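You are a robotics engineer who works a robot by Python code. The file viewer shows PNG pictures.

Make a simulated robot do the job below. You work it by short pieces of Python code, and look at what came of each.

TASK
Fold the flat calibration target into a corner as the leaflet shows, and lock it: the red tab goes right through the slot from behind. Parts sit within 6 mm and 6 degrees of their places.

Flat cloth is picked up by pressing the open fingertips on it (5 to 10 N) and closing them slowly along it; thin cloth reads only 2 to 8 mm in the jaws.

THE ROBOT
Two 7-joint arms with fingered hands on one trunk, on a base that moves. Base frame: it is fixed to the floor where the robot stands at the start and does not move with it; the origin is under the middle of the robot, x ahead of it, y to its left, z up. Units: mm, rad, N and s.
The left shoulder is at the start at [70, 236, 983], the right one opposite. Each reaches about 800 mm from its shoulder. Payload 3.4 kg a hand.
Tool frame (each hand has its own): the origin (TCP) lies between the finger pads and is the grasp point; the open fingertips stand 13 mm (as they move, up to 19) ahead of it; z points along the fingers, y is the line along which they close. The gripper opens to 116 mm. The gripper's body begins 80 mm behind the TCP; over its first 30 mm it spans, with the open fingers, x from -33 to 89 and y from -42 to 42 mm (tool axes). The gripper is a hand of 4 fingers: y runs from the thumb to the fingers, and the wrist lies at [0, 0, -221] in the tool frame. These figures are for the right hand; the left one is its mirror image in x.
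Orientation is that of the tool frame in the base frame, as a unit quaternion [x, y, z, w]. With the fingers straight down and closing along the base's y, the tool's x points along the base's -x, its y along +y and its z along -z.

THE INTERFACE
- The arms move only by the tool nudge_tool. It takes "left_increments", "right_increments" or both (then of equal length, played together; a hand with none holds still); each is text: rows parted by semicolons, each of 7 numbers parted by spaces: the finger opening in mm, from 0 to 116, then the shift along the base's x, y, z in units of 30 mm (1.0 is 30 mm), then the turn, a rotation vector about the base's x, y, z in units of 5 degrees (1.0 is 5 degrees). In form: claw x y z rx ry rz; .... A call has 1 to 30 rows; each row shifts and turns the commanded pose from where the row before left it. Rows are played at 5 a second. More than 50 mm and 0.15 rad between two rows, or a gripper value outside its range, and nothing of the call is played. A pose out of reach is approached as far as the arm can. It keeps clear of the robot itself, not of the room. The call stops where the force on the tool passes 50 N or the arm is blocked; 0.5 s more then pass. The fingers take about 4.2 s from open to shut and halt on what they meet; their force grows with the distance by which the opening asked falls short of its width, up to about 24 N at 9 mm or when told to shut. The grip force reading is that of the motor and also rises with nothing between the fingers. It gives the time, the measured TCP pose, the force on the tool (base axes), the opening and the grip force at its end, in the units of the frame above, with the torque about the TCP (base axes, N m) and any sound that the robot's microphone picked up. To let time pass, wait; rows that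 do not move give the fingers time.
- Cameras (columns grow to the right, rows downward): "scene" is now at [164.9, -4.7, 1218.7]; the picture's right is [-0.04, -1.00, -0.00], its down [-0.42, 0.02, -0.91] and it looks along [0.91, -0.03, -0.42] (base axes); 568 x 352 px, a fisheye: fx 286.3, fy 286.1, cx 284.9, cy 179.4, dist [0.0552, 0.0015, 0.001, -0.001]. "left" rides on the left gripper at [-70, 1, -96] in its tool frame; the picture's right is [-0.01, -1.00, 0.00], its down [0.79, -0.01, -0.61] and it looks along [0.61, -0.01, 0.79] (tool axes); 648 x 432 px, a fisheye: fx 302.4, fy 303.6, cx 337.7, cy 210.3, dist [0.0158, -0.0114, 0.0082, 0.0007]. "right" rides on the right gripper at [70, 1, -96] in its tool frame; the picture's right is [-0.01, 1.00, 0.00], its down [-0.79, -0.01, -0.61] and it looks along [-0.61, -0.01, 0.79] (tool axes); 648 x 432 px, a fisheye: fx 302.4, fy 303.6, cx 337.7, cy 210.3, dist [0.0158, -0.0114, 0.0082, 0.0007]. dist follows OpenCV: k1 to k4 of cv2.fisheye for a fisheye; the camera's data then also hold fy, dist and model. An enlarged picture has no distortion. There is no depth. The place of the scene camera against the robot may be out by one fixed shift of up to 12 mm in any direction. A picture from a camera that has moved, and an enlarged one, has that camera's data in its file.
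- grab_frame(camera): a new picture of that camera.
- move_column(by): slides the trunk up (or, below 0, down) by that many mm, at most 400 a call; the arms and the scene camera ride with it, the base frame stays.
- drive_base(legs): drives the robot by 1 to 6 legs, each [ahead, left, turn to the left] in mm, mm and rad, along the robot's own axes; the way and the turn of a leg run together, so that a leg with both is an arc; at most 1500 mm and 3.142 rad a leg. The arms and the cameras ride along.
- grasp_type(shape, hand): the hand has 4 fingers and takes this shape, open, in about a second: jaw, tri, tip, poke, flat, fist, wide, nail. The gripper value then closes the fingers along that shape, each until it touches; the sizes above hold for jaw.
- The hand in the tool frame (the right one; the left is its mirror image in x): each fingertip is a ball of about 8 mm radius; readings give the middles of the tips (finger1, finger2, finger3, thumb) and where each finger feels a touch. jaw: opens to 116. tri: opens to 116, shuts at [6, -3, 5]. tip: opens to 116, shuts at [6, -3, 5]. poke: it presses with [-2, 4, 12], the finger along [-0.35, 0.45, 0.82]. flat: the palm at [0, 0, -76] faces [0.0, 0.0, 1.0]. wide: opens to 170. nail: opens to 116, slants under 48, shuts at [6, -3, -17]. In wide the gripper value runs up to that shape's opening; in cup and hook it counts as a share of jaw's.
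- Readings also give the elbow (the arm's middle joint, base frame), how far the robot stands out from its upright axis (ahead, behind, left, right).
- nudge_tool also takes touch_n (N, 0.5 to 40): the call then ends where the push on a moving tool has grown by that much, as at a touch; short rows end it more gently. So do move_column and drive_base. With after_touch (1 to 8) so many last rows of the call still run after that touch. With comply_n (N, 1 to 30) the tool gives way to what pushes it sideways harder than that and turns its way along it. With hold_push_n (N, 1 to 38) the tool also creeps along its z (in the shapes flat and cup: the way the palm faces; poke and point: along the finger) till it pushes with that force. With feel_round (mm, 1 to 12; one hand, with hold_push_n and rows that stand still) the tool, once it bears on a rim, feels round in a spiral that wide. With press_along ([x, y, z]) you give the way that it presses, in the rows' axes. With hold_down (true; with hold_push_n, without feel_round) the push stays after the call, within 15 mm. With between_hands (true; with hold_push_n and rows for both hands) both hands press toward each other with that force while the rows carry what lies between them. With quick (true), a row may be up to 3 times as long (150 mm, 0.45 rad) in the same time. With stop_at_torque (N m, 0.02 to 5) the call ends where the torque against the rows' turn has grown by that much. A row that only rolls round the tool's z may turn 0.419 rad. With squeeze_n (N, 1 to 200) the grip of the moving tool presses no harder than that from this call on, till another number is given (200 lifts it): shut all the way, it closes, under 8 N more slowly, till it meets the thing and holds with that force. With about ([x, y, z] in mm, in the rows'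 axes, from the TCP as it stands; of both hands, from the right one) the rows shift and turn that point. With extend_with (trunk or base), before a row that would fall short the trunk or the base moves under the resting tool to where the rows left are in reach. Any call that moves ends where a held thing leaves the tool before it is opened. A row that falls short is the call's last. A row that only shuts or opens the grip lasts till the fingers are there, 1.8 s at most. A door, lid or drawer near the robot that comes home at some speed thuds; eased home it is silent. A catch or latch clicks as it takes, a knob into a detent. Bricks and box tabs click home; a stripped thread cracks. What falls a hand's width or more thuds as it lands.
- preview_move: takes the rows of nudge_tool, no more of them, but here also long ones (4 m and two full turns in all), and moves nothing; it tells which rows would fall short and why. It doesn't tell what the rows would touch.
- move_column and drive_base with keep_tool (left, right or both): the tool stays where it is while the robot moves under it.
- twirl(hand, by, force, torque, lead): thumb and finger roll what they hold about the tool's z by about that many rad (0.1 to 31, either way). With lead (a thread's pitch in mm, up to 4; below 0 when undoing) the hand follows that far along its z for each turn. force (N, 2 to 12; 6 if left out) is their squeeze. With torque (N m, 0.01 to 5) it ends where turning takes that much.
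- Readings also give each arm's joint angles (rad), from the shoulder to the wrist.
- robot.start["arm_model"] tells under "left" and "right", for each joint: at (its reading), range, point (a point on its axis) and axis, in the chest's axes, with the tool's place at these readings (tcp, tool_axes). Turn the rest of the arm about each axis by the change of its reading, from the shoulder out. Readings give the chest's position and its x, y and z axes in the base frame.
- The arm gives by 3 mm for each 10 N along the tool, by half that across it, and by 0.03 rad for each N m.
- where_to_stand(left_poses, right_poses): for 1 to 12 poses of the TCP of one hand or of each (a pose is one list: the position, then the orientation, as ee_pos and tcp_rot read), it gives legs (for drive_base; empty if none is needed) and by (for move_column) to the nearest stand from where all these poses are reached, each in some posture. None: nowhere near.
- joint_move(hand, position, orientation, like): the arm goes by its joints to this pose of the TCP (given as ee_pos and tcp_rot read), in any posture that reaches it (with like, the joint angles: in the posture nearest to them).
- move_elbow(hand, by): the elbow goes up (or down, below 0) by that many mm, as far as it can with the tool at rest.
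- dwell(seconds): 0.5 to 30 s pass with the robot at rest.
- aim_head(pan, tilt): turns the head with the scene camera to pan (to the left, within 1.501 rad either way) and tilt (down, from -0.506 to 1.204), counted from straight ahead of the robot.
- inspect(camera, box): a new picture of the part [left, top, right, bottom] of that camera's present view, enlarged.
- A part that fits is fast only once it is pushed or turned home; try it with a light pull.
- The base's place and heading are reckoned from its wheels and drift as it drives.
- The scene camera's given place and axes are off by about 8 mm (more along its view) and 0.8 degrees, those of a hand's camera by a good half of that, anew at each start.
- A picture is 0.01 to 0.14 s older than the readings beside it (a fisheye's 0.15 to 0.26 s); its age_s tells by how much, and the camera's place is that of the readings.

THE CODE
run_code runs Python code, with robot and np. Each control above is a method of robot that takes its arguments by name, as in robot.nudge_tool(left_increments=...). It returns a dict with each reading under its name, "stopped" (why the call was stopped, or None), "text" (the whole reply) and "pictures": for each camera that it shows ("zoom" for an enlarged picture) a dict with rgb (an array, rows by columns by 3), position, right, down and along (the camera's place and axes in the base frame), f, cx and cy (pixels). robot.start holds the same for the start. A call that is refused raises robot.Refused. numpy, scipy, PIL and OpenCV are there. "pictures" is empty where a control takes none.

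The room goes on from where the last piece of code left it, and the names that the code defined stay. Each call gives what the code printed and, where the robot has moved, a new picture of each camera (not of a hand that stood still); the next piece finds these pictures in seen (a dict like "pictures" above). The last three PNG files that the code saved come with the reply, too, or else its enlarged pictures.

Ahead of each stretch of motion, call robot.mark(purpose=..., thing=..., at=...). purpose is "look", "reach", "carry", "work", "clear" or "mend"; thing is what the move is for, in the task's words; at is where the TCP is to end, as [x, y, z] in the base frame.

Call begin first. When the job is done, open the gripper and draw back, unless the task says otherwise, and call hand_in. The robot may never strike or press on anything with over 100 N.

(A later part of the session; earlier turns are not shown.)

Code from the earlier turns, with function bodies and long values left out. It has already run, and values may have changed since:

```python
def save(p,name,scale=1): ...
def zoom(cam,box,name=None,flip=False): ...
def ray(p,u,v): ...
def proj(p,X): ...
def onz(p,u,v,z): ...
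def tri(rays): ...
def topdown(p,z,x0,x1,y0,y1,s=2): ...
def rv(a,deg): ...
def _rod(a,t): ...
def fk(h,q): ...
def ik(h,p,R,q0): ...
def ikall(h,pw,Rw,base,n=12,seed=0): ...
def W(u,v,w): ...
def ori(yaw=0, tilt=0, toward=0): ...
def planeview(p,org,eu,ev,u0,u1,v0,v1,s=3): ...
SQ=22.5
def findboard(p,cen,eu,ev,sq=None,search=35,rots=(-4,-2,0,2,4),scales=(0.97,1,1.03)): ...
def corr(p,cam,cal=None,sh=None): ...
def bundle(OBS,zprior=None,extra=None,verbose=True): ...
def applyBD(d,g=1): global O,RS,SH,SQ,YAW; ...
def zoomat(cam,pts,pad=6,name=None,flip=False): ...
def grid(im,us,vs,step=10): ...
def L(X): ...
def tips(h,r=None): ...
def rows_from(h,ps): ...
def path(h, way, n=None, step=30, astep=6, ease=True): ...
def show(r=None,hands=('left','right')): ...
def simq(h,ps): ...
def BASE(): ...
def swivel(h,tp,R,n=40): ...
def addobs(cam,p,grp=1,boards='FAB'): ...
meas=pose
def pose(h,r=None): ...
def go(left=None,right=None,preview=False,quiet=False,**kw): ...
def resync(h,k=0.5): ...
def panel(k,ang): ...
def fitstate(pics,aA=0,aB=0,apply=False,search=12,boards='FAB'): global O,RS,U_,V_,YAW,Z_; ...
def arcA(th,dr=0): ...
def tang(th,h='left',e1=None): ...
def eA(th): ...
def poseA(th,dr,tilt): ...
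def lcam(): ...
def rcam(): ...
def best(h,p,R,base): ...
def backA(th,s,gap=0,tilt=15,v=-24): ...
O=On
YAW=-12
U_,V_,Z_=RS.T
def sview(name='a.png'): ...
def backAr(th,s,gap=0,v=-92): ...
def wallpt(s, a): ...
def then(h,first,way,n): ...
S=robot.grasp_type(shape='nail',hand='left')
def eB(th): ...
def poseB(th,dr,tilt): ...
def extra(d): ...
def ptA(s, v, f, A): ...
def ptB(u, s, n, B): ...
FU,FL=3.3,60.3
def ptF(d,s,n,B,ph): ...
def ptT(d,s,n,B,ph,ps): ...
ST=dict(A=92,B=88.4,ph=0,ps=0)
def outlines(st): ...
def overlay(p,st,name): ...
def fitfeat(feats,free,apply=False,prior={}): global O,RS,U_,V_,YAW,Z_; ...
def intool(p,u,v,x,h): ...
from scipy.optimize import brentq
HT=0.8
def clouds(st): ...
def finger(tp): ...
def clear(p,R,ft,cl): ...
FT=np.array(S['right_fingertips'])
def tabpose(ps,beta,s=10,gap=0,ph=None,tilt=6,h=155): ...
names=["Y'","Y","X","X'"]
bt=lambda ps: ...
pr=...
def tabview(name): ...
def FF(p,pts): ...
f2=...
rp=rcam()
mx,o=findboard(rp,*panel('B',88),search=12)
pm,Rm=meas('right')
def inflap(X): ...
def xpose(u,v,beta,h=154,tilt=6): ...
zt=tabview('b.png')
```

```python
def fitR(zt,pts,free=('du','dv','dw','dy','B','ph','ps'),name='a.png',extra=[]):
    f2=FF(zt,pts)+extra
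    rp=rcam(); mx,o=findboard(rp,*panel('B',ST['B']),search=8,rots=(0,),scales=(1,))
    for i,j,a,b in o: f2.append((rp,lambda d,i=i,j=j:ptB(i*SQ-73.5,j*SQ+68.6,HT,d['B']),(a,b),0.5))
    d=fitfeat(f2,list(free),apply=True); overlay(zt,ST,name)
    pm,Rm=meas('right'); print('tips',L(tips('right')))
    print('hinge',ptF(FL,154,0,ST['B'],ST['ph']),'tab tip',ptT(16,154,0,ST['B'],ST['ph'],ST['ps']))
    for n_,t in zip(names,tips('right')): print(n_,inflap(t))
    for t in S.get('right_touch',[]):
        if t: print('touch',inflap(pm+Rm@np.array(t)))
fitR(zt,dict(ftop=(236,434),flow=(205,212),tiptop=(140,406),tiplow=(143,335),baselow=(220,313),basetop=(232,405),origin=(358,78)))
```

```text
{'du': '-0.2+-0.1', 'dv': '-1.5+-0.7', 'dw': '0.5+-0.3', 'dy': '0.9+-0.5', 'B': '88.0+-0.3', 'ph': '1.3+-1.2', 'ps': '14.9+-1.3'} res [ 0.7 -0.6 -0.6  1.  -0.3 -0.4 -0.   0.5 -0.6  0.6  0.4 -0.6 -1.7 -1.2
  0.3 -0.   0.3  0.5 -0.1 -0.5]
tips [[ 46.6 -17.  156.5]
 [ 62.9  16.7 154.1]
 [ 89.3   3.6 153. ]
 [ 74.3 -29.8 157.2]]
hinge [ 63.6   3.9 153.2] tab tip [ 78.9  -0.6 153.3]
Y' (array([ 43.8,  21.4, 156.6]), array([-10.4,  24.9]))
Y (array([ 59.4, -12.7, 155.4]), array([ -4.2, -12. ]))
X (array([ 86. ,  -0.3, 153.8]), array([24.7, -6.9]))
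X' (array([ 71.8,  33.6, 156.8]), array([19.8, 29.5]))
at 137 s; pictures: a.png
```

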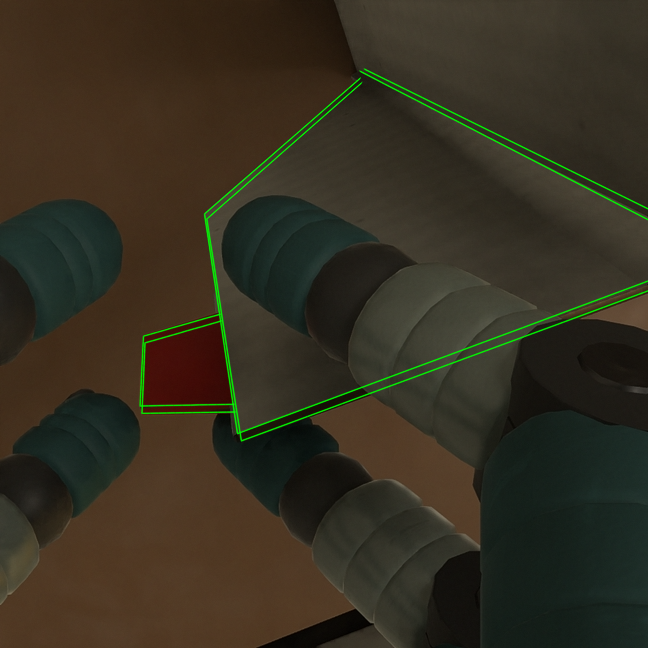

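```python
resync('right',0.7)
def xg(X,beta,op,tilt=6):
    R=ori(90-beta,tilt,90-beta); return W(*X)-R@np.array([-18.9,-(op/2+7.7),4.9]),R,op
def edgepose(ps,gap=0,ph=1.3,op=22):
    beta=float(np.interp(ps,[15,25,45,70,90,120],[25,26,33,41,43.5,43.5])); th=np.radians(3-(beta-25))
    X=ptT(16,154,-HT,ST['B'],ph,ps)+(7+gap)*np.array([np.cos(th),np.sin(th),0]); return xg(X,beta,op)
robot.mark(purpose='work',thing='fold the red tab',at=edgepose(105)[0].tolist())
go(None,[edgepose(15,4),edgepose(15,3),edgepose(15,1.5),edgepose(15,0),edgepose(16,-1.0),edgepose(22,-1.5)]+[edgepose(t,-1.5) for t in (30,40,50,60,70,80,90,98,103)]); print(S['right_fingertips'])
zt=tabview('b.png')
```

```text
right miss [0.5 0.8 0.2] [-0.2 -0.1  0.2]
t 140.0 stopped: None
left tcp(sheet) [-108.4  -11.6  161.2] F(sheet) [-0.1 -0.5  6.9] T [0.16, 0.06, -0.03] grip 32.6 1.0 elbow [621.5, 293.2, 1337.0] q [2.012, 0.51, -1.993, 2.183, -1.335, 1.065, 3.016]
   tips(sheet) [[-127.8, -33.9, 181.1], [-89.8, -32.8, 181.5], [-89.1, 14.2, 176.2], [-126.5, 15.8, 175.5]]
right tcp(sheet) [ 40.1 -12.8 160.7] F(sheet) [ 0.9  0.6 -0.4] T [0.0, 0.0, -0.01] grip 22.9 0.0 elbow [597.0, -266.5, 1306.3] q [1.855, 0.014, -2.002, 1.22, -1.107, 1.391, 1.92]
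   tips(sheet) [[12.0, -13.5, 157.9], [38.9, 12.9, 154.8], [67.4, -11.8, 154.0], [41.8, -38.1, 159.1]]
   left_touch [None, None, [19.2, -22.2, -9.2], [-18.2, -22.1, -8.4]]
   right_touch [None, [-13.5, 14.8, 4.7], None, None]
   right joints allow a turn about the tool's z of [1.396, -4.887]
[[19.4, 19.9, 4.8], [-18.4, 18.5, 3.9], [-20.0, -19.2, 4.7], [17.0, -18.6, 3.5]]
at 140 s; pictures: scene, right, b.png
```

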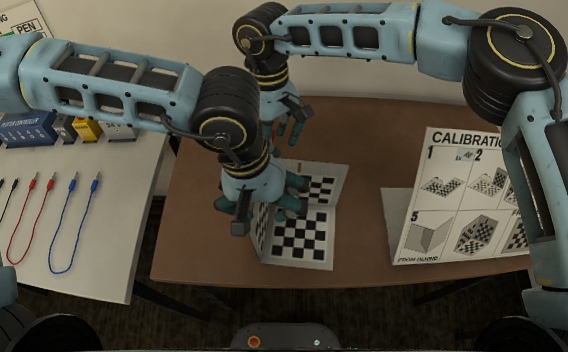

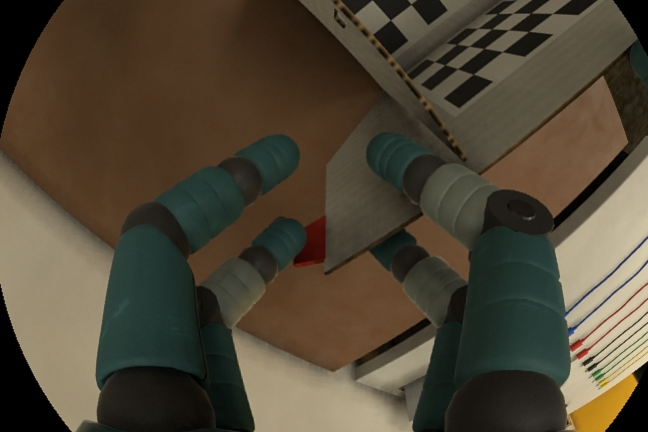

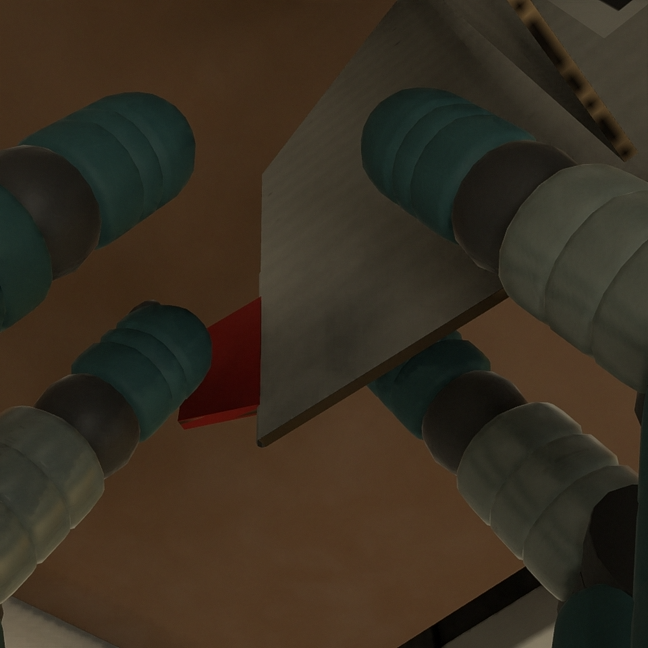

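```python
fitR(zt,dict(ftop=(257,440),flow=(262,175),tiptop=(179,419),baselow=(260,297),basetop=(258,404),Acorner=(626,160)),free=('du','dv','dw','dy','A','B','ph','ps'))
z2_=zoomat('scene',[W(40,25,180),W(95,25,180),W(95,-45,130),W(20,-45,130)],name='c.png')
```

```text
{'du': '-2.5+-0.1', 'dv': '1.3+-0.2', 'dw': '0.0+-0.2', 'dy': '-1.1+-0.2', 'A': '90.9+-0.1', 'B': '88.0+-0.1', 'ph': '2.5+-0.5', 'ps': '15.1+-1.4'} res [ 1.  -1.2 -0.  -0.8 -1.3  0.9  0.2  0.2  0.6  0.3  0.2  0.3  0.5 -0.4
  0.9 -0.4  0.5 -0.4 -0.3  0. ]
tips [[ 14.8 -14.6 157.9]
 [ 41.2  12.4 154.8]
 [ 70.1 -11.9 154. ]
 [ 45.  -38.6 159.1]]
hinge [ 63.5   2.6 153.2] tab tip [ 78.8  -2.2 153.4]
Y' (array([ 12.4,  19.5, 158.1]), array([-41.2,  31.3]))
Y (array([ 37.5,  -8.7, 155.9]), array([-24.2,  -2.5]))
X (array([ 67.5,  14.2, 154.3]), array([10.6, 11.9]))
X' (array([ 43.6,  42.2, 158.5]), array([-5.2, 45.1]))
touch (array([ 37.2,  -2.5, 155.5]), array([-23. ,   3.6]))
at 140 s; pictures: a.png, c.png
```

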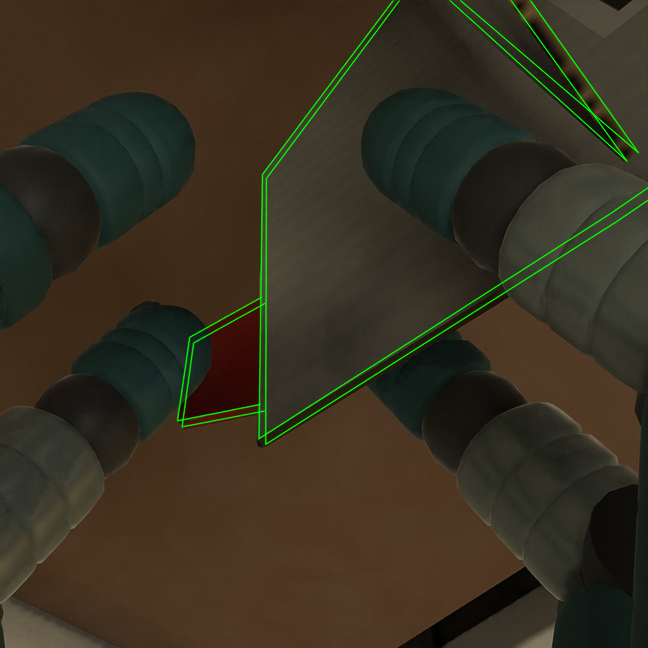

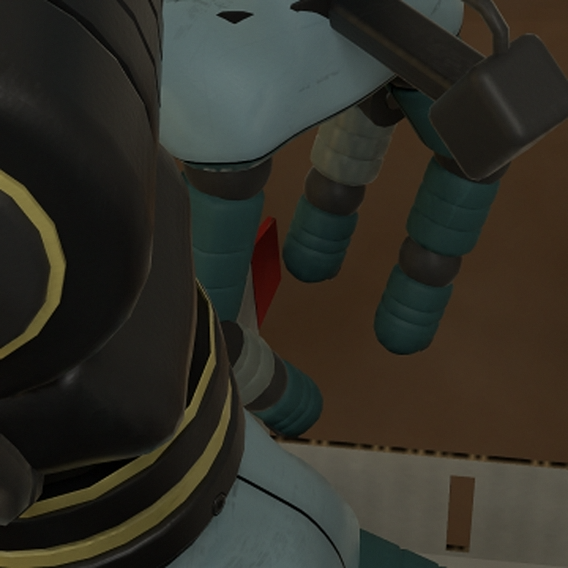

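```python
resync('right',0.5)
robot.mark(purpose='mend',thing='tip of the red tab',at=xg((88,2,154),30,22)[0].tolist())
pr=[xg((u,v,154),b,22) for u,v,b in ((73,-13,43),(78,-13.5,42),(84,-12.5,41),(88.5,-8.5,38),(90,-3,34),(89.5,1,31),(87.5,2,30))]
p,R=pose('left'); pl=[(p-Z_*2.0*(i+1)/7,R,36) for i in range(7)]
go(pl,pr); print(S['right_fingertips'])
zt=tabview('b.png')
z2_=zoomat('scene',[W(60,25,180),W(95,25,180),W(95,-45,130),W(40,-45,130)],name='c.png')
```

```text
left miss [1.1 0.9 3.8] [0.4 0.1 0.1]
right miss [-0.4 -0.4  0.5] [ 0.1  0.2 -0.1]
t 141.7 stopped: None
left tcp(sheet) [-104.1  -14.5  160.4] F(sheet) [-2.3  1.  10.8] T [0.29, 0.03, 0.0] grip 32.6 0.8 elbow [621.3, 296.5, 1340.2] q [2.009, 0.508, -1.995, 2.178, -1.337, 1.065, 3.014]
   tips(sheet) [[-123.0, -37.3, 180.1], [-85.0, -35.5, 180.5], [-85.0, 10.5, 176.2], [-123.1, 10.4, 175.9]]
right tcp(sheet) [ 61.8  -4.8 161.3] F(sheet) [ 0.1 -0.4 -0.4] T [0.0, 0.01, -0.01] grip 22.6 0.1 elbow [594.5, -246.4, 1295.7] q [1.812, -0.052, -1.984, 1.068, -1.134, 1.436, 1.648]
   tips(sheet) [[34.6, -12.0, 158.6], [54.8, 20.2, 153.9], [88.1, 2.3, 154.5], [69.2, -29.1, 159.6]]
   left_touch [None, None, [19.4, -20.6, -10.0], [-17.6, -22.1, -10.0]]
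   left joints allow a turn about the tool's z of [5.934, 0.0]
   right joints allow a turn about the tool's z of [1.396, -4.538]
[[19.4, 19.9, 4.8], [-18.8, 18.6, 5.5], [-20.0, -19.2, 4.7], [17.0, -18.6, 3.5]]
at 142 s; pictures: scene, right, b.png, c.png
```

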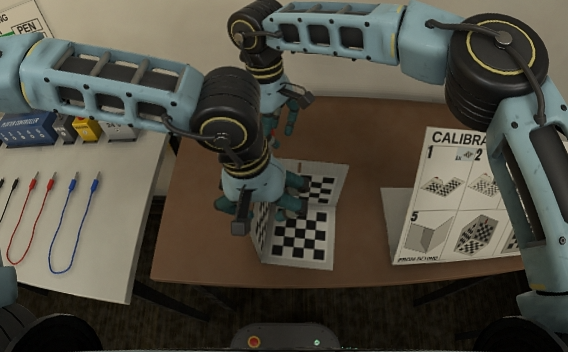

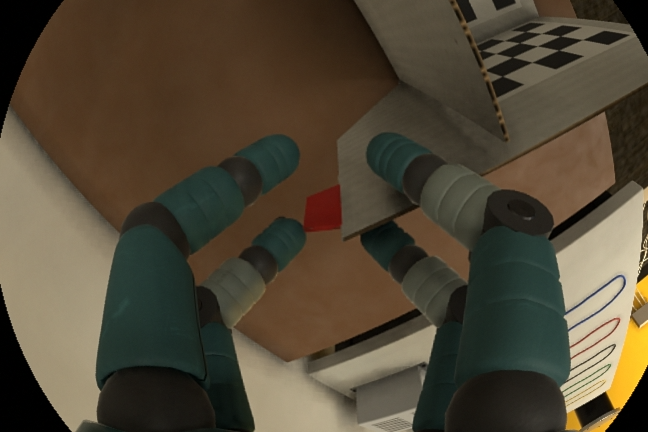

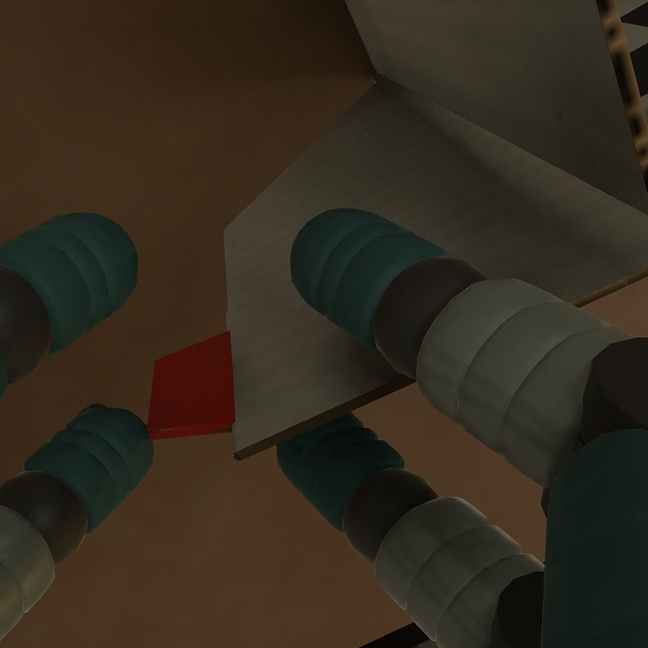

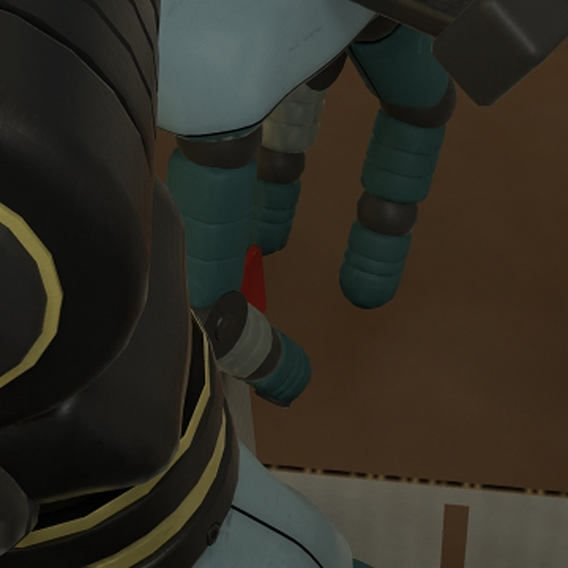

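```python
fitR(zt,dict(ftop=(235,452),flow=(224,231),tiptop=(148,430),tiplow=(155,360),baselow=(230,331),basetop=(234,422),origin=(378,81)))
overlay(z2_,ST,'b.png')
print(proj(z2_,tips('right')),z2_['f']*8/np.linalg.norm(tips('right')-z2_['position'],axis=1))
print(proj(z2_,[W(*ptT(16,159.5,0,ST['B'],ST['ph'],ST['ps'])),W(*ptA(171,0,0,ST['A'])),W(*ptA(164,-56.5,1,ST['A']))]))
print(proj(zt,tips('right')),zt['f']*8/np.linalg.norm(tips('right')-zt['position'],axis=1))
```

```text
{'du': '0.5+-0.1', 'dv': '0.2+-0.4', 'dw': '0.9+-0.2', 'dy': '0.7+-0.2', 'B': '88.2+-0.2', 'ph': '0.8+-0.6', 'ps': '14.4+-1.2'} res [ 1.1 -0.8 -0.3 -0.1 -1.   0.3  0.2  0.1 -0.3  0.5  0.6 -0.1 -2.  -1.7
 -0.2  0.3  0.5  0.   0.7 -0.4]
tips [[ 34.  -12.5 157.7]
 [ 54.5  19.4 153. ]
 [ 87.6   1.1 153.5]
 [ 68.3 -30.1 158.6]]
hinge [ 63.6   3.9 153.2] tab tip [ 79.   -0.3 153.3]
Y' (array([ 30.9,  17. , 158. ]), array([-24.2,  23.8]))
Y (array([ 51. , -15.3, 154.3]), array([-12.9, -12.5]))
X (array([ 84.3,   2.5, 154.3]), array([23.9, -3.6]))
X' (array([ 65.5,  34.1, 158.4]), array([13.5, 31.7]))
[[278.8 378.5]
 [168.5 319.6]
 [253.4 230.6]
 [360.8 280.5]] [31.1 30.  29.  30. ]
[[253.1 241. ]
 [207.5 459. ]
 [439.4 498.4]]
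[[350.5 244.9]
 [319.9 433.7]
 [115.8 441.9]
 [ 95.1 263.7]] [51.2 42.7 42.5 51.2]
at 142 s; pictures: a.png, b.png
```

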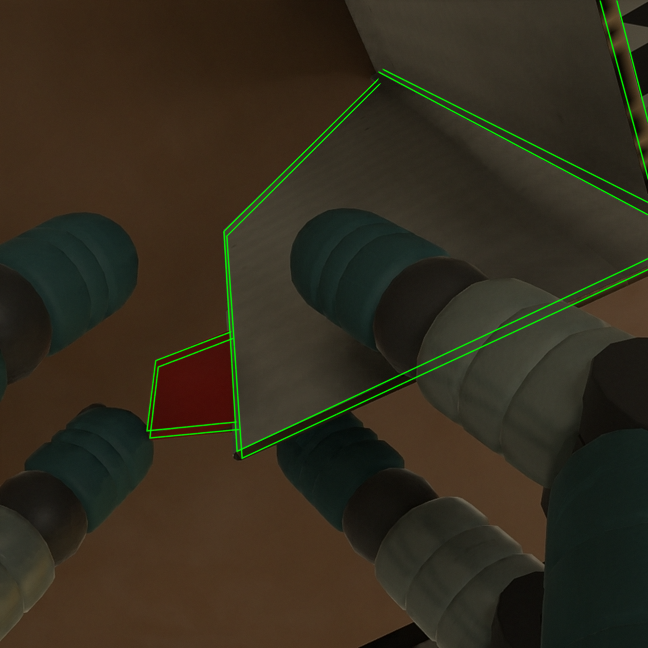

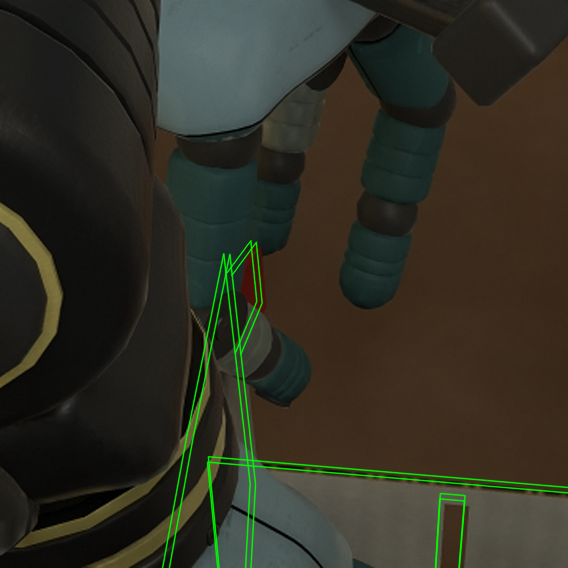

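```python
resync('right',1.0)
def xg(X,beta,op,tilt=6):
    R=ori(90-beta,tilt,90-beta); return W(*X)-R@np.array([-19.6,-(op/2+8),4.8]),R,op
robot.mark(purpose='work',thing='fold the red tab',at=xg((68,-12,154),43,22)[0].tolist())
pr=[xg((u,v,153.5),b,22) for u,v,b in ((87.3,3,30),(86.3,4,30),(84.8,4,30),(83,3.6,30),(81,3,30),(79,2.2,30.5),(77,1.2,31),(75.5,0.3,31.5))]
go(None,pr); print(S['right_fingertips'])
zt=tabview('b.png')
z2_=zoomat('scene',[W(60,25,180),W(95,25,180),W(95,-45,130),W(40,-45,130)],name='c.png')
```

```text
right miss [-0.1 -0.4 -0.6] [-0.1 -0.   0. ]
t 143.9 stopped: None
left tcp(sheet) [-104.8  -13.3  159.4] F(sheet) [-2.7  1.2 11.6] T [0.26, -0.01, 0.03] grip 32.6 0.1 elbow [621.3, 296.5, 1340.2] q [2.011, 0.508, -1.995, 2.18, -1.339, 1.065, 3.018]
   tips(sheet) [[-123.9, -35.9, 179.1], [-85.9, -34.5, 179.5], [-85.4, 11.4, 175.2], [-123.5, 11.8, 174.8]]
right tcp(sheet) [ 49.3  -6.4 159.8] F(sheet) [ 2.8  0.1 -0.6] T [0.02, -0.02, -0.03] grip 21.8 0.0 elbow [599.5, -255.4, 1303.1] q [1.831, -0.031, -1.983, 1.145, -1.136, 1.419, 1.707]
   tips(sheet) [[22.0, -12.9, 157.0], [42.9, 18.8, 152.3], [73.3, 0.8, 152.7], [56.1, -30.8, 158.1]]
   left_touch [None, None, [18.6, -20.9, -10.3], [-17.5, -22.2, -10.4]]
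   right_touch [None, None, [-12.7, -14.1, 5.6], None]
   right joints allow a turn about the tool's z of [1.396, -4.712]
[[19.4, 19.9, 4.8], [-18.8, 18.6, 5.5], [-19.3, -16.7, 5.1], [17.0, -18.6, 3.5]]
at 144 s; pictures: scene, right, b.png, c.png
```

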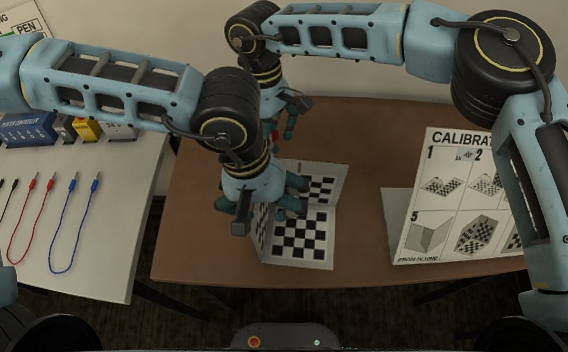

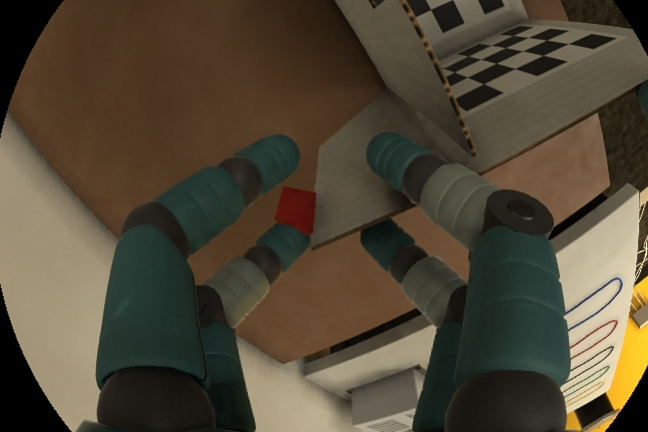

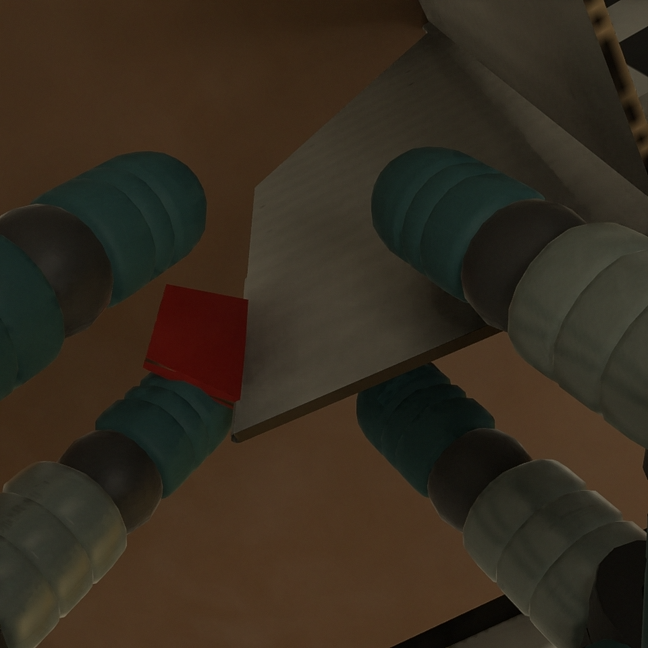

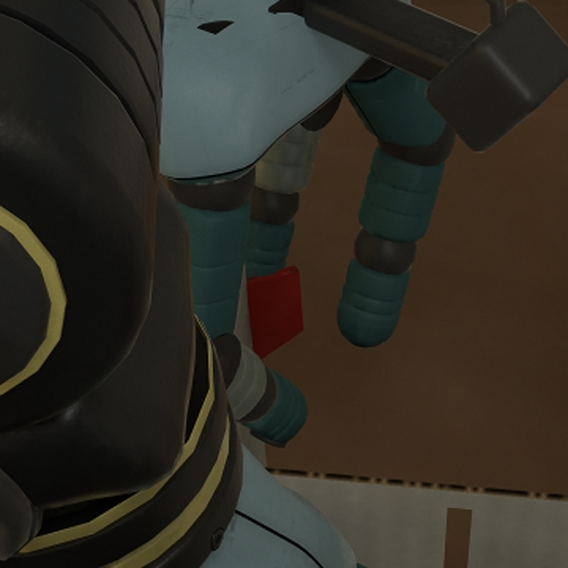

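```python
fitR(zt,dict(ftop=(232,434),flow=(255,189),tiptop=(145,359),tiplow=(166,285),baselow=(247,299),basetop=(240,397),origin=(429,30)))
```

```text
{'du': '-0.7+-0.1', 'dv': '0.1+-0.3', 'dw': '-0.9+-0.2', 'dy': '-0.4+-0.2', 'B': '88.3+-0.2', 'ph': '2.9+-0.5', 'ps': '48.2+-1.0'} res [ 1.9 -1.8  0.2 -0.8  0.4 -0.3 -0.1  0.4 -0.8  0.7 -1.7  1.7 -1.4 -1.9
  0.   0.1  0.6 -0.2  0.6 -0.4]
tips [[ 22.8 -12.8 157.9]
 [ 43.5  19.  153.1]
 [ 74.    1.2 153.6]
 [ 57.1 -30.5 159. ]]
hinge [ 63.5   1.6 153.2] tab tip [ 73.6 -10.8 153.6]
Y' (array([ 20.4,  16.6, 158.2]), array([-14.3,  40.8]))
Y (array([ 39.5, -16.3, 154.4]), array([-26.1,   4.6]))
X (array([ 70.8,  -0.1, 154.3]), array([ 6.9, -7.9]))
X' (array([ 55.5,  32.6, 158.8]), array([21.1, 25.3]))
touch (array([ 65.4,   4.5, 154.4]), array([ 6.7, -0.8]))
at 144 s; pictures: a.png
```

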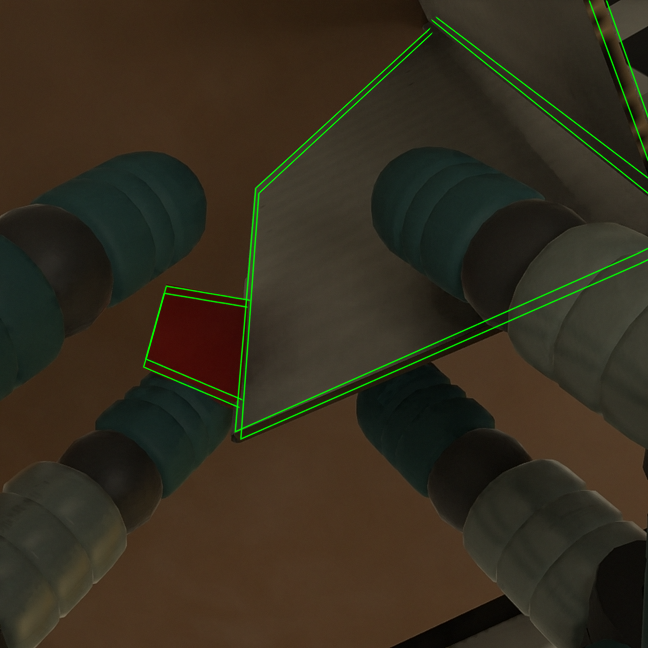

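```python
def fl(d,n,ph=0.8,h=154): return ptF(d,h,n,ST['B'],ph)
def xr(X,beta,op,tilt=0):   # thumb tip at X
    R=ori(90-beta,tilt,90-beta); return W(*X)-R@np.array([18.,-(op/2+8),4.2]),R,op
def brake(ps,s=13,gap=0,g=28.5,pre=0.8):
    a=np.radians(ps); r=7.8+gap; d=FL+s*np.cos(a)+r*np.sin(a); n=s*np.sin(a)-r*np.cos(a)
    b=brentq(lambda b:n-g*np.sin(b)-(max(7.3,6.7+10.8*np.sin(b))-pre),-1,1)
    return xr(fl(d,n),np.degrees(b)+0.8,12)
resync('right',0.5)
robot.mark(purpose='mend',thing='red tab',at=brake(25)[0].tolist())
pr=[xr((u,v,w),b,op,t) for u,v,w,b,op,t in ((60,-30,158.5,31,22,6),(65,-29,158,30,22,5.5),(72,-27,157.5,26,22,5),(79,-23,157,19,12,4),(85,-18,156,12,12,3),(89,-12,155,4,12,2),(91,-6,154.5,-4,12,1),(91,0,154,-12,12,0),(89,4.5,154,-19,12,0),(85.5,7,154,-23,12,0),(82,7.2,154,-22,12,0))]+[brake(25,gap=1.5)]
go(None,pr); print(S['right_fingertips'])
def tabview(name): return zoomat('right',[W(15,20,175),W(90,20,175),W(90,-25,135),W(15,-25,135),W(64,0,70)],pad=10,name=name)
zt=tabview('b.png')
z2_=zoomat('scene',[W(60,25,180),W(95,25,180),W(95,-45,130),W(40,-45,130)],name='c.png')
overlay(zt,dict(ST,ph=0.8,ps=25),'a.png')
```

```text
right miss [-1.3  1.1  0.5] [-0.1  0.1  0.1]
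t 147.0 stopped: None
left tcp(sheet) [-103.9  -14.3  160.3] F(sheet) [-0.6  0.4  9.4] T [0.23, 0.03, 0.02] grip 32.6 0.3 elbow [622.8, 293.7, 1341.0] q [2.011, 0.508, -1.995, 2.182, -1.339, 1.065, 3.018]
   tips(sheet) [[-122.9, -37.0, 180.1], [-84.9, -35.4, 180.5], [-84.7, 10.5, 176.1], [-122.8, 10.6, 175.7]]
right tcp(sheet) [ 59.1  20.3 157.7] F(sheet) [ 1.  -0.8 -0.7] T [0.02, 0.0, 0.06] grip 13.0 0.2 elbow [601.8, -255.7, 1287.2] q [1.768, -0.026, -1.897, 1.134, -1.248, 1.361, 0.871]
   tips(sheet) [[51.7, -2.7, 153.6], [39.7, 33.7, 153.5], [65.2, 42.2, 154.2], [78.4, 6.3, 154.1]]
   left_touch [None, None, [18.8, -21.3, -9.6], [-17.6, -22.3, -9.8]]
   right_touch [[11.7, 10.8, 4.8], None, None, [22.7, -8.3, 4.0]]
   right joints allow a turn about the tool's z of [2.269, -3.84]
[[19.4, 14.3, 4.2], [-18.9, 14.1, 4.2], [-18.8, -12.8, 3.5], [19.4, -13.8, 3.6]]
at 147 s; pictures: scene, right, b.png, c.png, a.png
```

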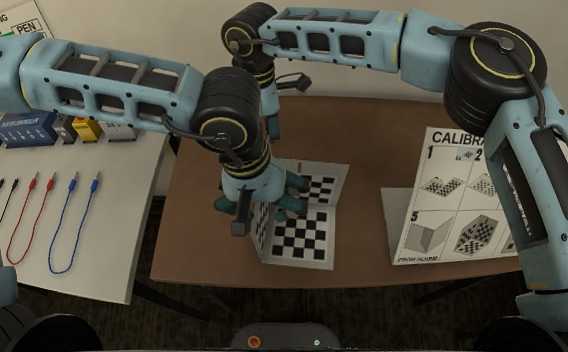

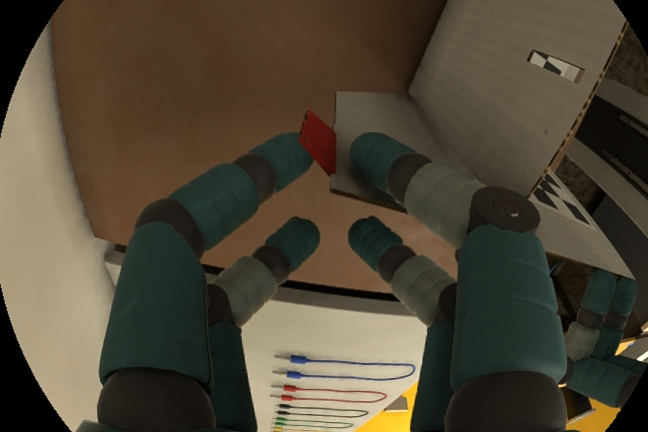

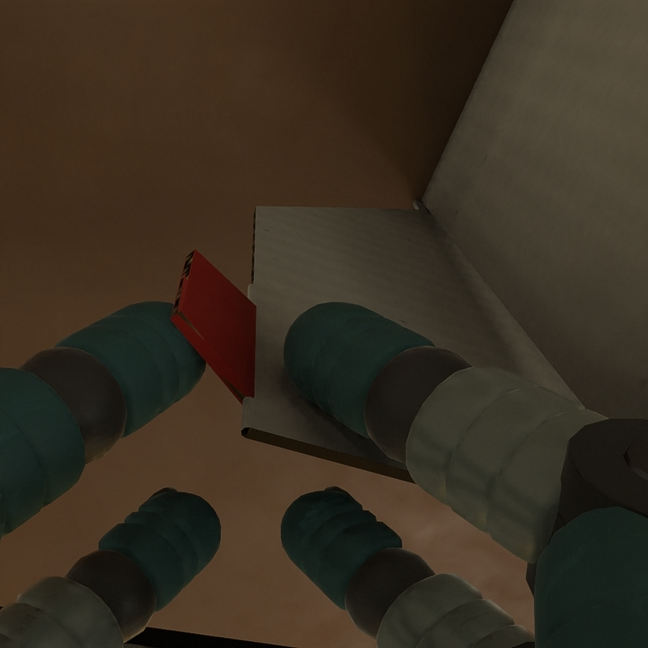

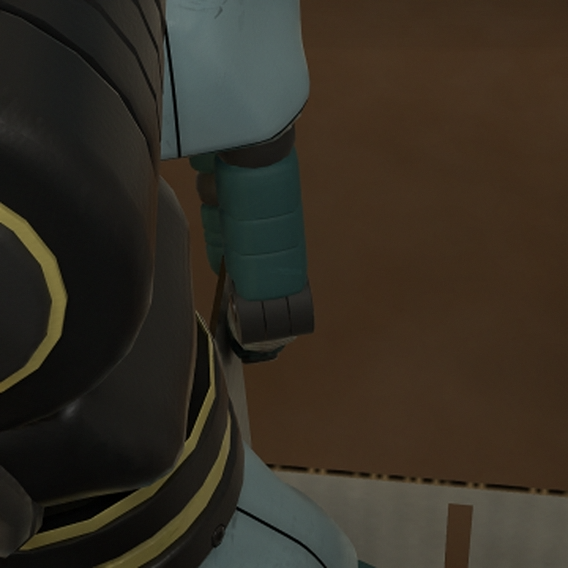

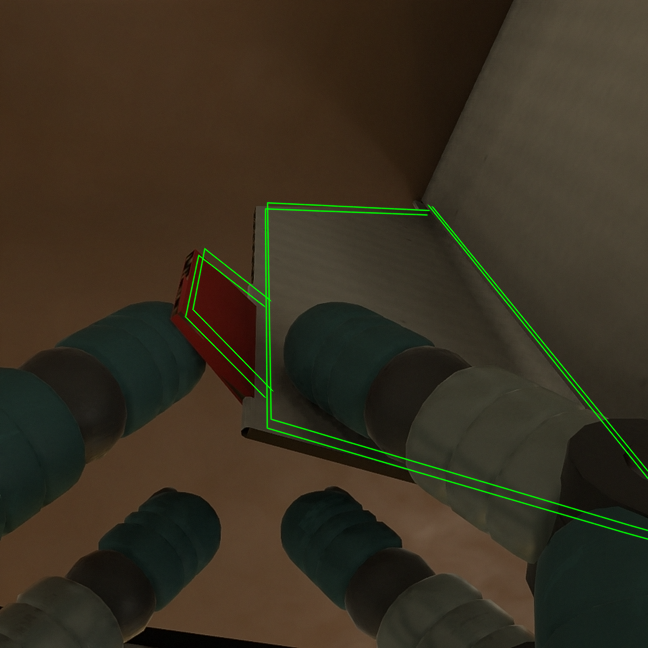

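```python
fitR(zt,dict(ftop=(249,428),flow=(256,207),tiptop=(180,312),tiplow=(197,249),baselow=(256,305),basetop=(253,397),origin=(425,208)))
```

```text
{'du': '2.1+-0.1', 'dv': '0.5+-0.8', 'dw': '-0.4+-0.5', 'dy': '0.4+-0.4', 'B': '87.9+-0.2', 'ph': '0.3+-1.3', 'ps': '31.3+-1.2'} res [ 1.2 -0.8  0.7 -0.5  1.3 -0.  -0.9  0.8 -1.2  0.4 -0.9  0.  -3.  -2.
  0.7  0.7  0.7  0.2 -0.2  0.5]
tips [[ 49.6  -3.5 154. ]
 [ 37.8  32.9 154. ]
 [ 63.3  41.3 154.6]
 [ 76.3   5.3 154.6]]
hinge [ 63.6   5.2 153.1] tab tip [ 77.2  -3.1 153.4]
Y' (array([ 46.3,   8.9, 154.6]), array([-7.3, 14.8]))
Y (array([ 34.3, -27.5, 155.9]), array([-36.5, -10. ]))
X (array([ 59.8, -35.9, 156.8]), array([-19. , -30.5]))
X' (array([ 73. ,  -0.1, 155.5]), array([10.8, -6.6]))
touch (array([ 47.2,   0.4, 154.3]), array([-11. ,   7.2]))
touch (array([ 68.8,   4.8, 154.9]), array([ 9.8, -0.3]))
at 147 s; pictures: a.png
```

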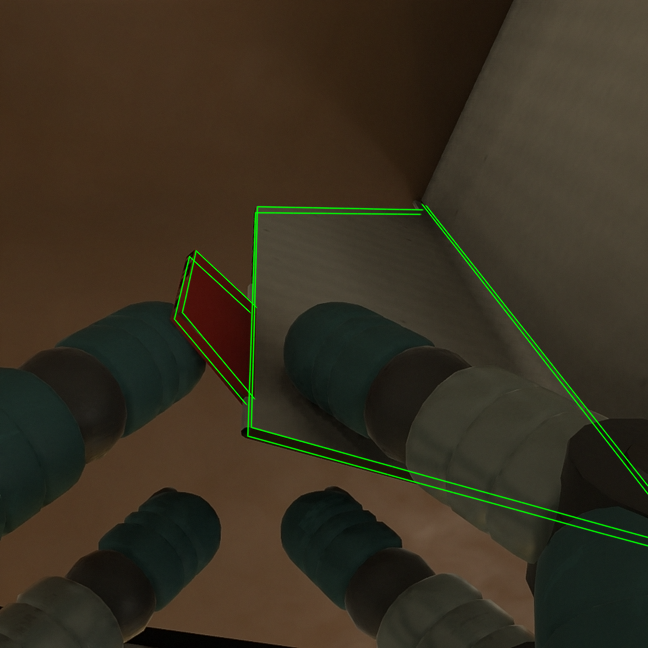

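```python
resync('right',1.0)
def xr(X,beta,op,tilt=0):
    R=ori(90-beta,tilt,90-beta); return W(*X)-R@np.array([19.2,-(op/2+8),3.8]),R,op
def brake(ps,s=14,gap=0,g=28.3,pre=0.6):
    a=np.radians(ps); r=7.2+gap; d=FL+s*np.cos(a)+r*np.sin(a); n=s*np.sin(a)-r*np.cos(a)
    b=brentq(lambda b:n-g*np.sin(b)-(max(8.3,6.9+10.8*np.sin(b))-pre),-1,1)
    return xr(fl(d,n,ph=0.3),np.degrees(b)+0.3,12)
robot.mark(purpose='work',thing='fold the red tab',at=brake(100)[0].tolist())
pr=[brake(27,12.5,0.8),brake(27,14,0.5)]+[brake(t) for t in (33,42,52,62,72,82,91,97,100)]
go(None,pr); print(S['right_fingertips'])
zt=tabview('b.png')
overlay(zt,dict(ST,ph=0.3,ps=100),'a.png')
```

```text
right miss [ 2.  -0.7 -0.3] [-0.   0.3  0.2]
t 149.7 stopped: None
left tcp(sheet) [-106.3  -14.1  160.8] F(sheet) [-1.3  1.7  9.9] T [0.24, 0.0, 0.02] grip 32.6 0.2 elbow [623.1, 294.9, 1341.6] q [2.011, 0.508, -1.995, 2.182, -1.339, 1.065, 3.021]
   tips(sheet) [[-125.5, -36.6, 180.5], [-87.5, -35.2, 181.0], [-87.0, 10.7, 176.6], [-125.4, 12.3, 176.7]]
right tcp(sheet) [ 60.9  11.4 157.2] F(sheet) [3.  0.5 0.5] T [0.02, 0.0, 0.07] grip 11.2 0.1 elbow [602.3, -261.2, 1290.8] q [1.791, -0.007, -1.932, 1.154, -1.213, 1.34, 1.401]
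   tips(sheet) [[42.6, -4.3, 153.1], [51.4, 33.0, 153.0], [77.6, 26.8, 153.6], [70.2, -8.2, 152.9]]
   left_touch [None, None, [18.9, -22.2, -10.0], [-18.2, -22.5, -9.8]]
   right_touch [[10.7, 26.1, -10.5], None, None, [18.9, -7.1, 4.8]]
   right joints allow a turn about the tool's z of [1.92, -4.363]
[[19.4, 14.3, 4.2], [-18.9, 14.1, 4.2], [-18.8, -12.8, 3.5], [17.0, -13.4, 4.3]]
at 150 s; pictures: scene, right, b.png, a.png
```

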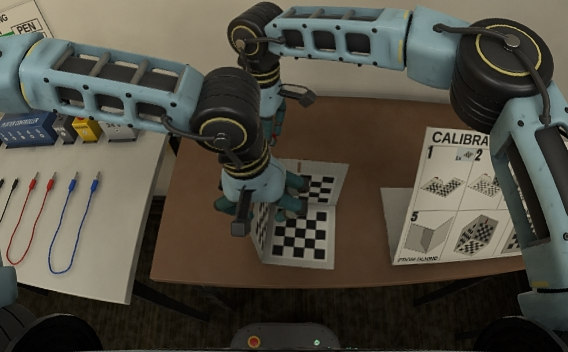

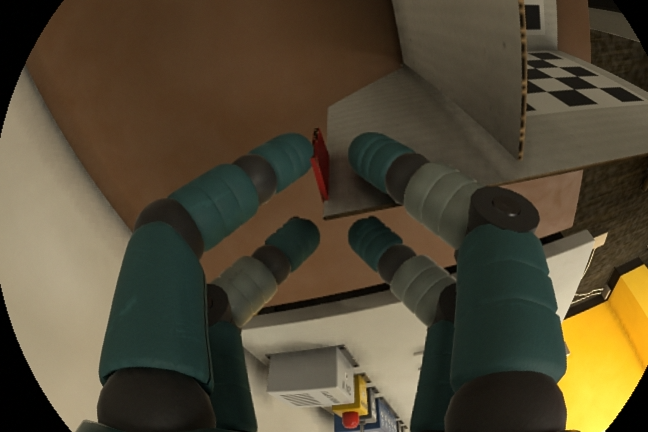

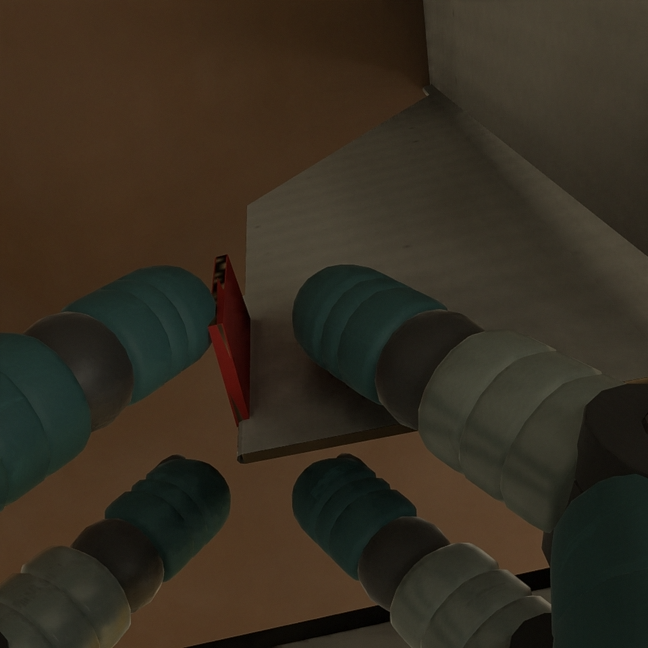

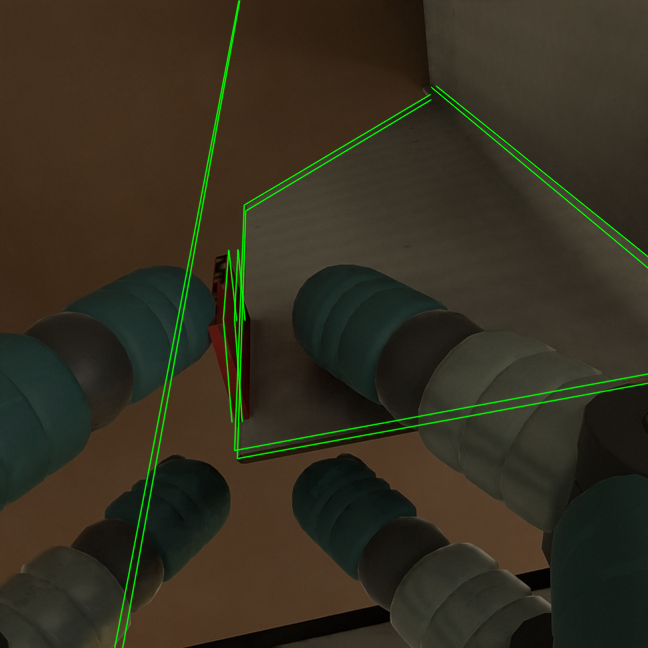

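```python
ST['ps']=90
fitR(zt,dict(ftop=(240,454),flow=(247,206),tiptop=(223,324),tiptopo=(209,326),tiplow=(226,255),tiplowo=(215,257),baselow=(250,321),basetop=(249,418),origin=(433,92)))
```

```text
{'du': '-1.1+-0.1', 'dv': '0.1+-0.6', 'dw': '-1.0+-0.2', 'dy': '0.7+-0.3', 'B': '87.8+-0.2', 'ph': '0.0+-0.8', 'ps': '88.3+-0.8'} res [ 2.9 -1.6  1.4  0.6 -1.7  0.1  0.7  0.5  0.   0.1  1.5  0.3 -2.1 -1.2
 -2.7  1.  -2.2 -1.3  0.2  0. ]
tips [[ 43.7  -4.9 154.1]
 [ 52.9  32.3 154. ]
 [ 79.   25.8 154.6]
 [ 71.1  -9.1 153.9]]
hinge [ 63.6   5.9 153.1] tab tip [ 64.1 -10.1 153.7]
Y' (array([ 40.4,  10.8, 154.6]), array([10.2, 20.2]))
Y (array([ 49.6, -26.4, 155.9]), array([-26.7,   9.9]))
X (array([ 75.7, -19.9, 156.3]), array([-19.4, -16. ]))
X' (array([ 67.8,  15. , 154.2]), array([15.2, -7.1]))
touch (array([ 31. ,   0.1, 169.7]), array([-0.8, 29.3]))
touch (array([ 61.3,  15.3, 153.7]), array([15.3, -0.5]))
at 150 s; pictures: a.png
```

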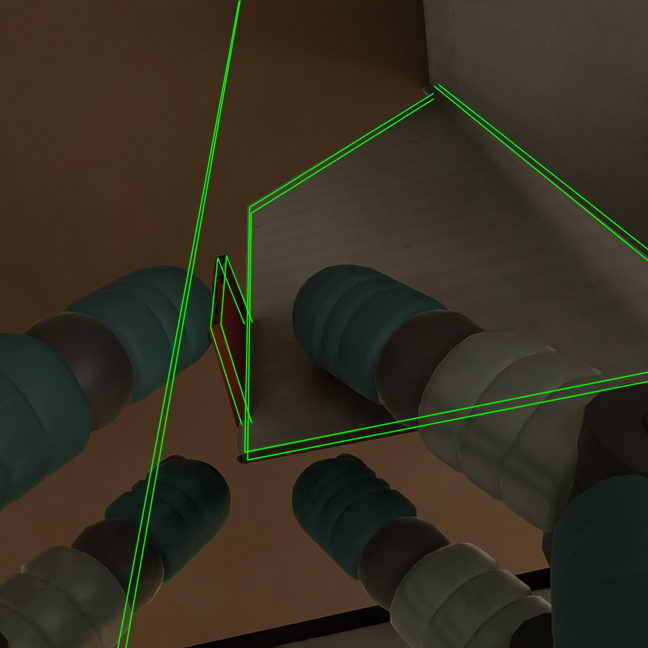

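```python
p,R=pose('right')
go(None,[(p-U_*a+V_*b,R,12) for a,b in ((1.2,0.3),(2.6,0.7),(4,1.1),(5.2,1.5),(6.0,1.8))]); print(S['right_fingertips'])
zt=tabview('b.png')
```

```text
right miss [ 1.3 -1.9 -0.4] [-0.1  0.1  0.2]
t 150.9 stopped: None
left tcp(sheet) [-105.5  -12.7  161.9] F(sheet) [-1.6  2.1 10.4] T [0.22, -0.04, 0.07] grip 32.6 0.7 elbow [623.1, 294.9, 1341.6] q [2.011, 0.508, -1.995, 2.183, -1.34, 1.065, 3.021]
   tips(sheet) [[-124.9, -35.1, 181.6], [-86.9, -34.1, 182.1], [-85.7, 13.7, 177.6], [-124.4, 13.8, 177.8]]
right tcp(sheet) [ 55.4  11.3 158.1] F(sheet) [ 1.7 -2.9 -1. ] T [0.03, 0.02, 0.04] grip 12.8 0.0 elbow [603.8, -259.7, 1293.5] q [1.798, -0.003, -1.93, 1.182, -1.215, 1.337, 1.424]
   tips(sheet) [[37.2, -3.7, 154.3], [46.2, 32.9, 153.9], [72.3, 26.5, 154.5], [64.6, -10.3, 154.2]]
   left_touch [None, None, [18.5, -21.2, -9.9], [-17.6, -21.5, -10.4]]
   right_touch [[11.0, 27.3, -10.4], None, None, [15.3, -8.2, 5.5]]
   right joints allow a turn about the tool's z of [1.92, -4.363]
[[18.8, 14.2, 3.8], [-18.9, 14.1, 4.2], [-18.8, -12.8, 3.5], [18.8, -14.0, 3.9]]
at 151 s; pictures: scene, right, b.png
```

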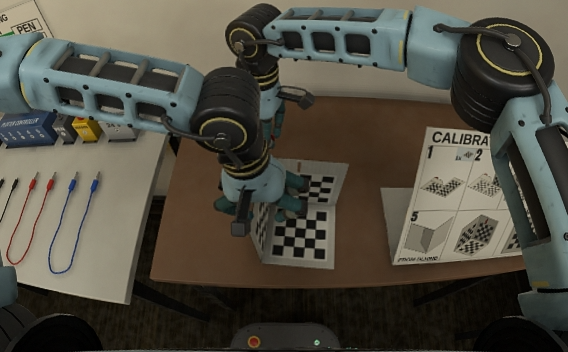

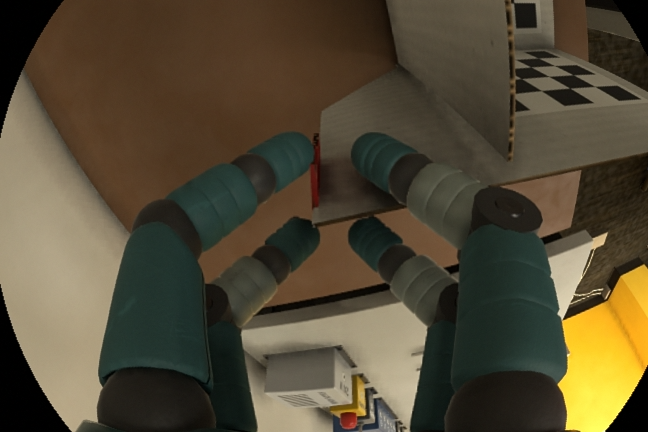

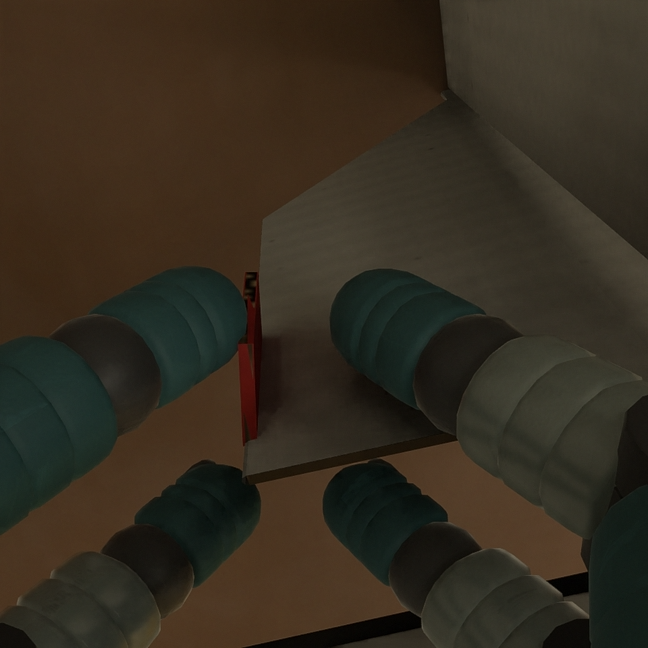

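```python
fitR(zt,dict(ftop=(246,474),flow=(263,219),tiptop=(253,342),tiptopo=(239,343),tiplow=(258,272),tiplowo=(245,273),baselow=(262,338),basetop=(257,438),origin=(451,97)))
x=fitstate([lcam()],aA=92,boards='FA')
```

```text
{'du': '-1.1+-0.1', 'dv': '1.2+-0.6', 'dw': '0.3+-0.2', 'dy': '0.4+-0.3', 'B': '87.7+-0.2', 'ph': '-1.4+-0.8', 'ps': '102.9+-0.8'} res [ 3.4 -1.   1.5  1.  -1.2  0.7  0.9  0.3 -1.1 -0.3  1.5 -0.6 -2.2 -1.1
 -2.7  1.  -2.1 -1.3 -0.  -0.1]
tips [[ 38.2  -5.1 154. ]
 [ 47.5  31.5 153.6]
 [ 73.6  24.8 154.2]
 [ 65.6 -11.9 153.9]]
hinge [ 63.6   7.7 153. ] tab tip [ 60.4  -8.  153.7]
Y' (array([ 34.7,  12.2, 154.5]), array([17.6, 22.3]))
Y (array([ 44.8, -24.1, 155.5]), array([-20. ,  20.5]))
X (array([ 70.7, -16.8, 155.9]), array([-18.7,  -6.4]))
X' (array([ 61.8,  19.7, 154.1]), array([18.9, -5.9]))
touch (array([ 24.1,   1.8, 169.1]), array([ 9.8, 34.9]))
touch (array([ 57.2,  14.7, 152.7]), array([15. , -0.2]))
F 0.88 16 0 | A 0.8 12 92 | 
 du -0.2 dv -2.1 dyaw -0.04 A 91.4 B 0.0 rms 0.34
at 151 s; pictures: a.png
```

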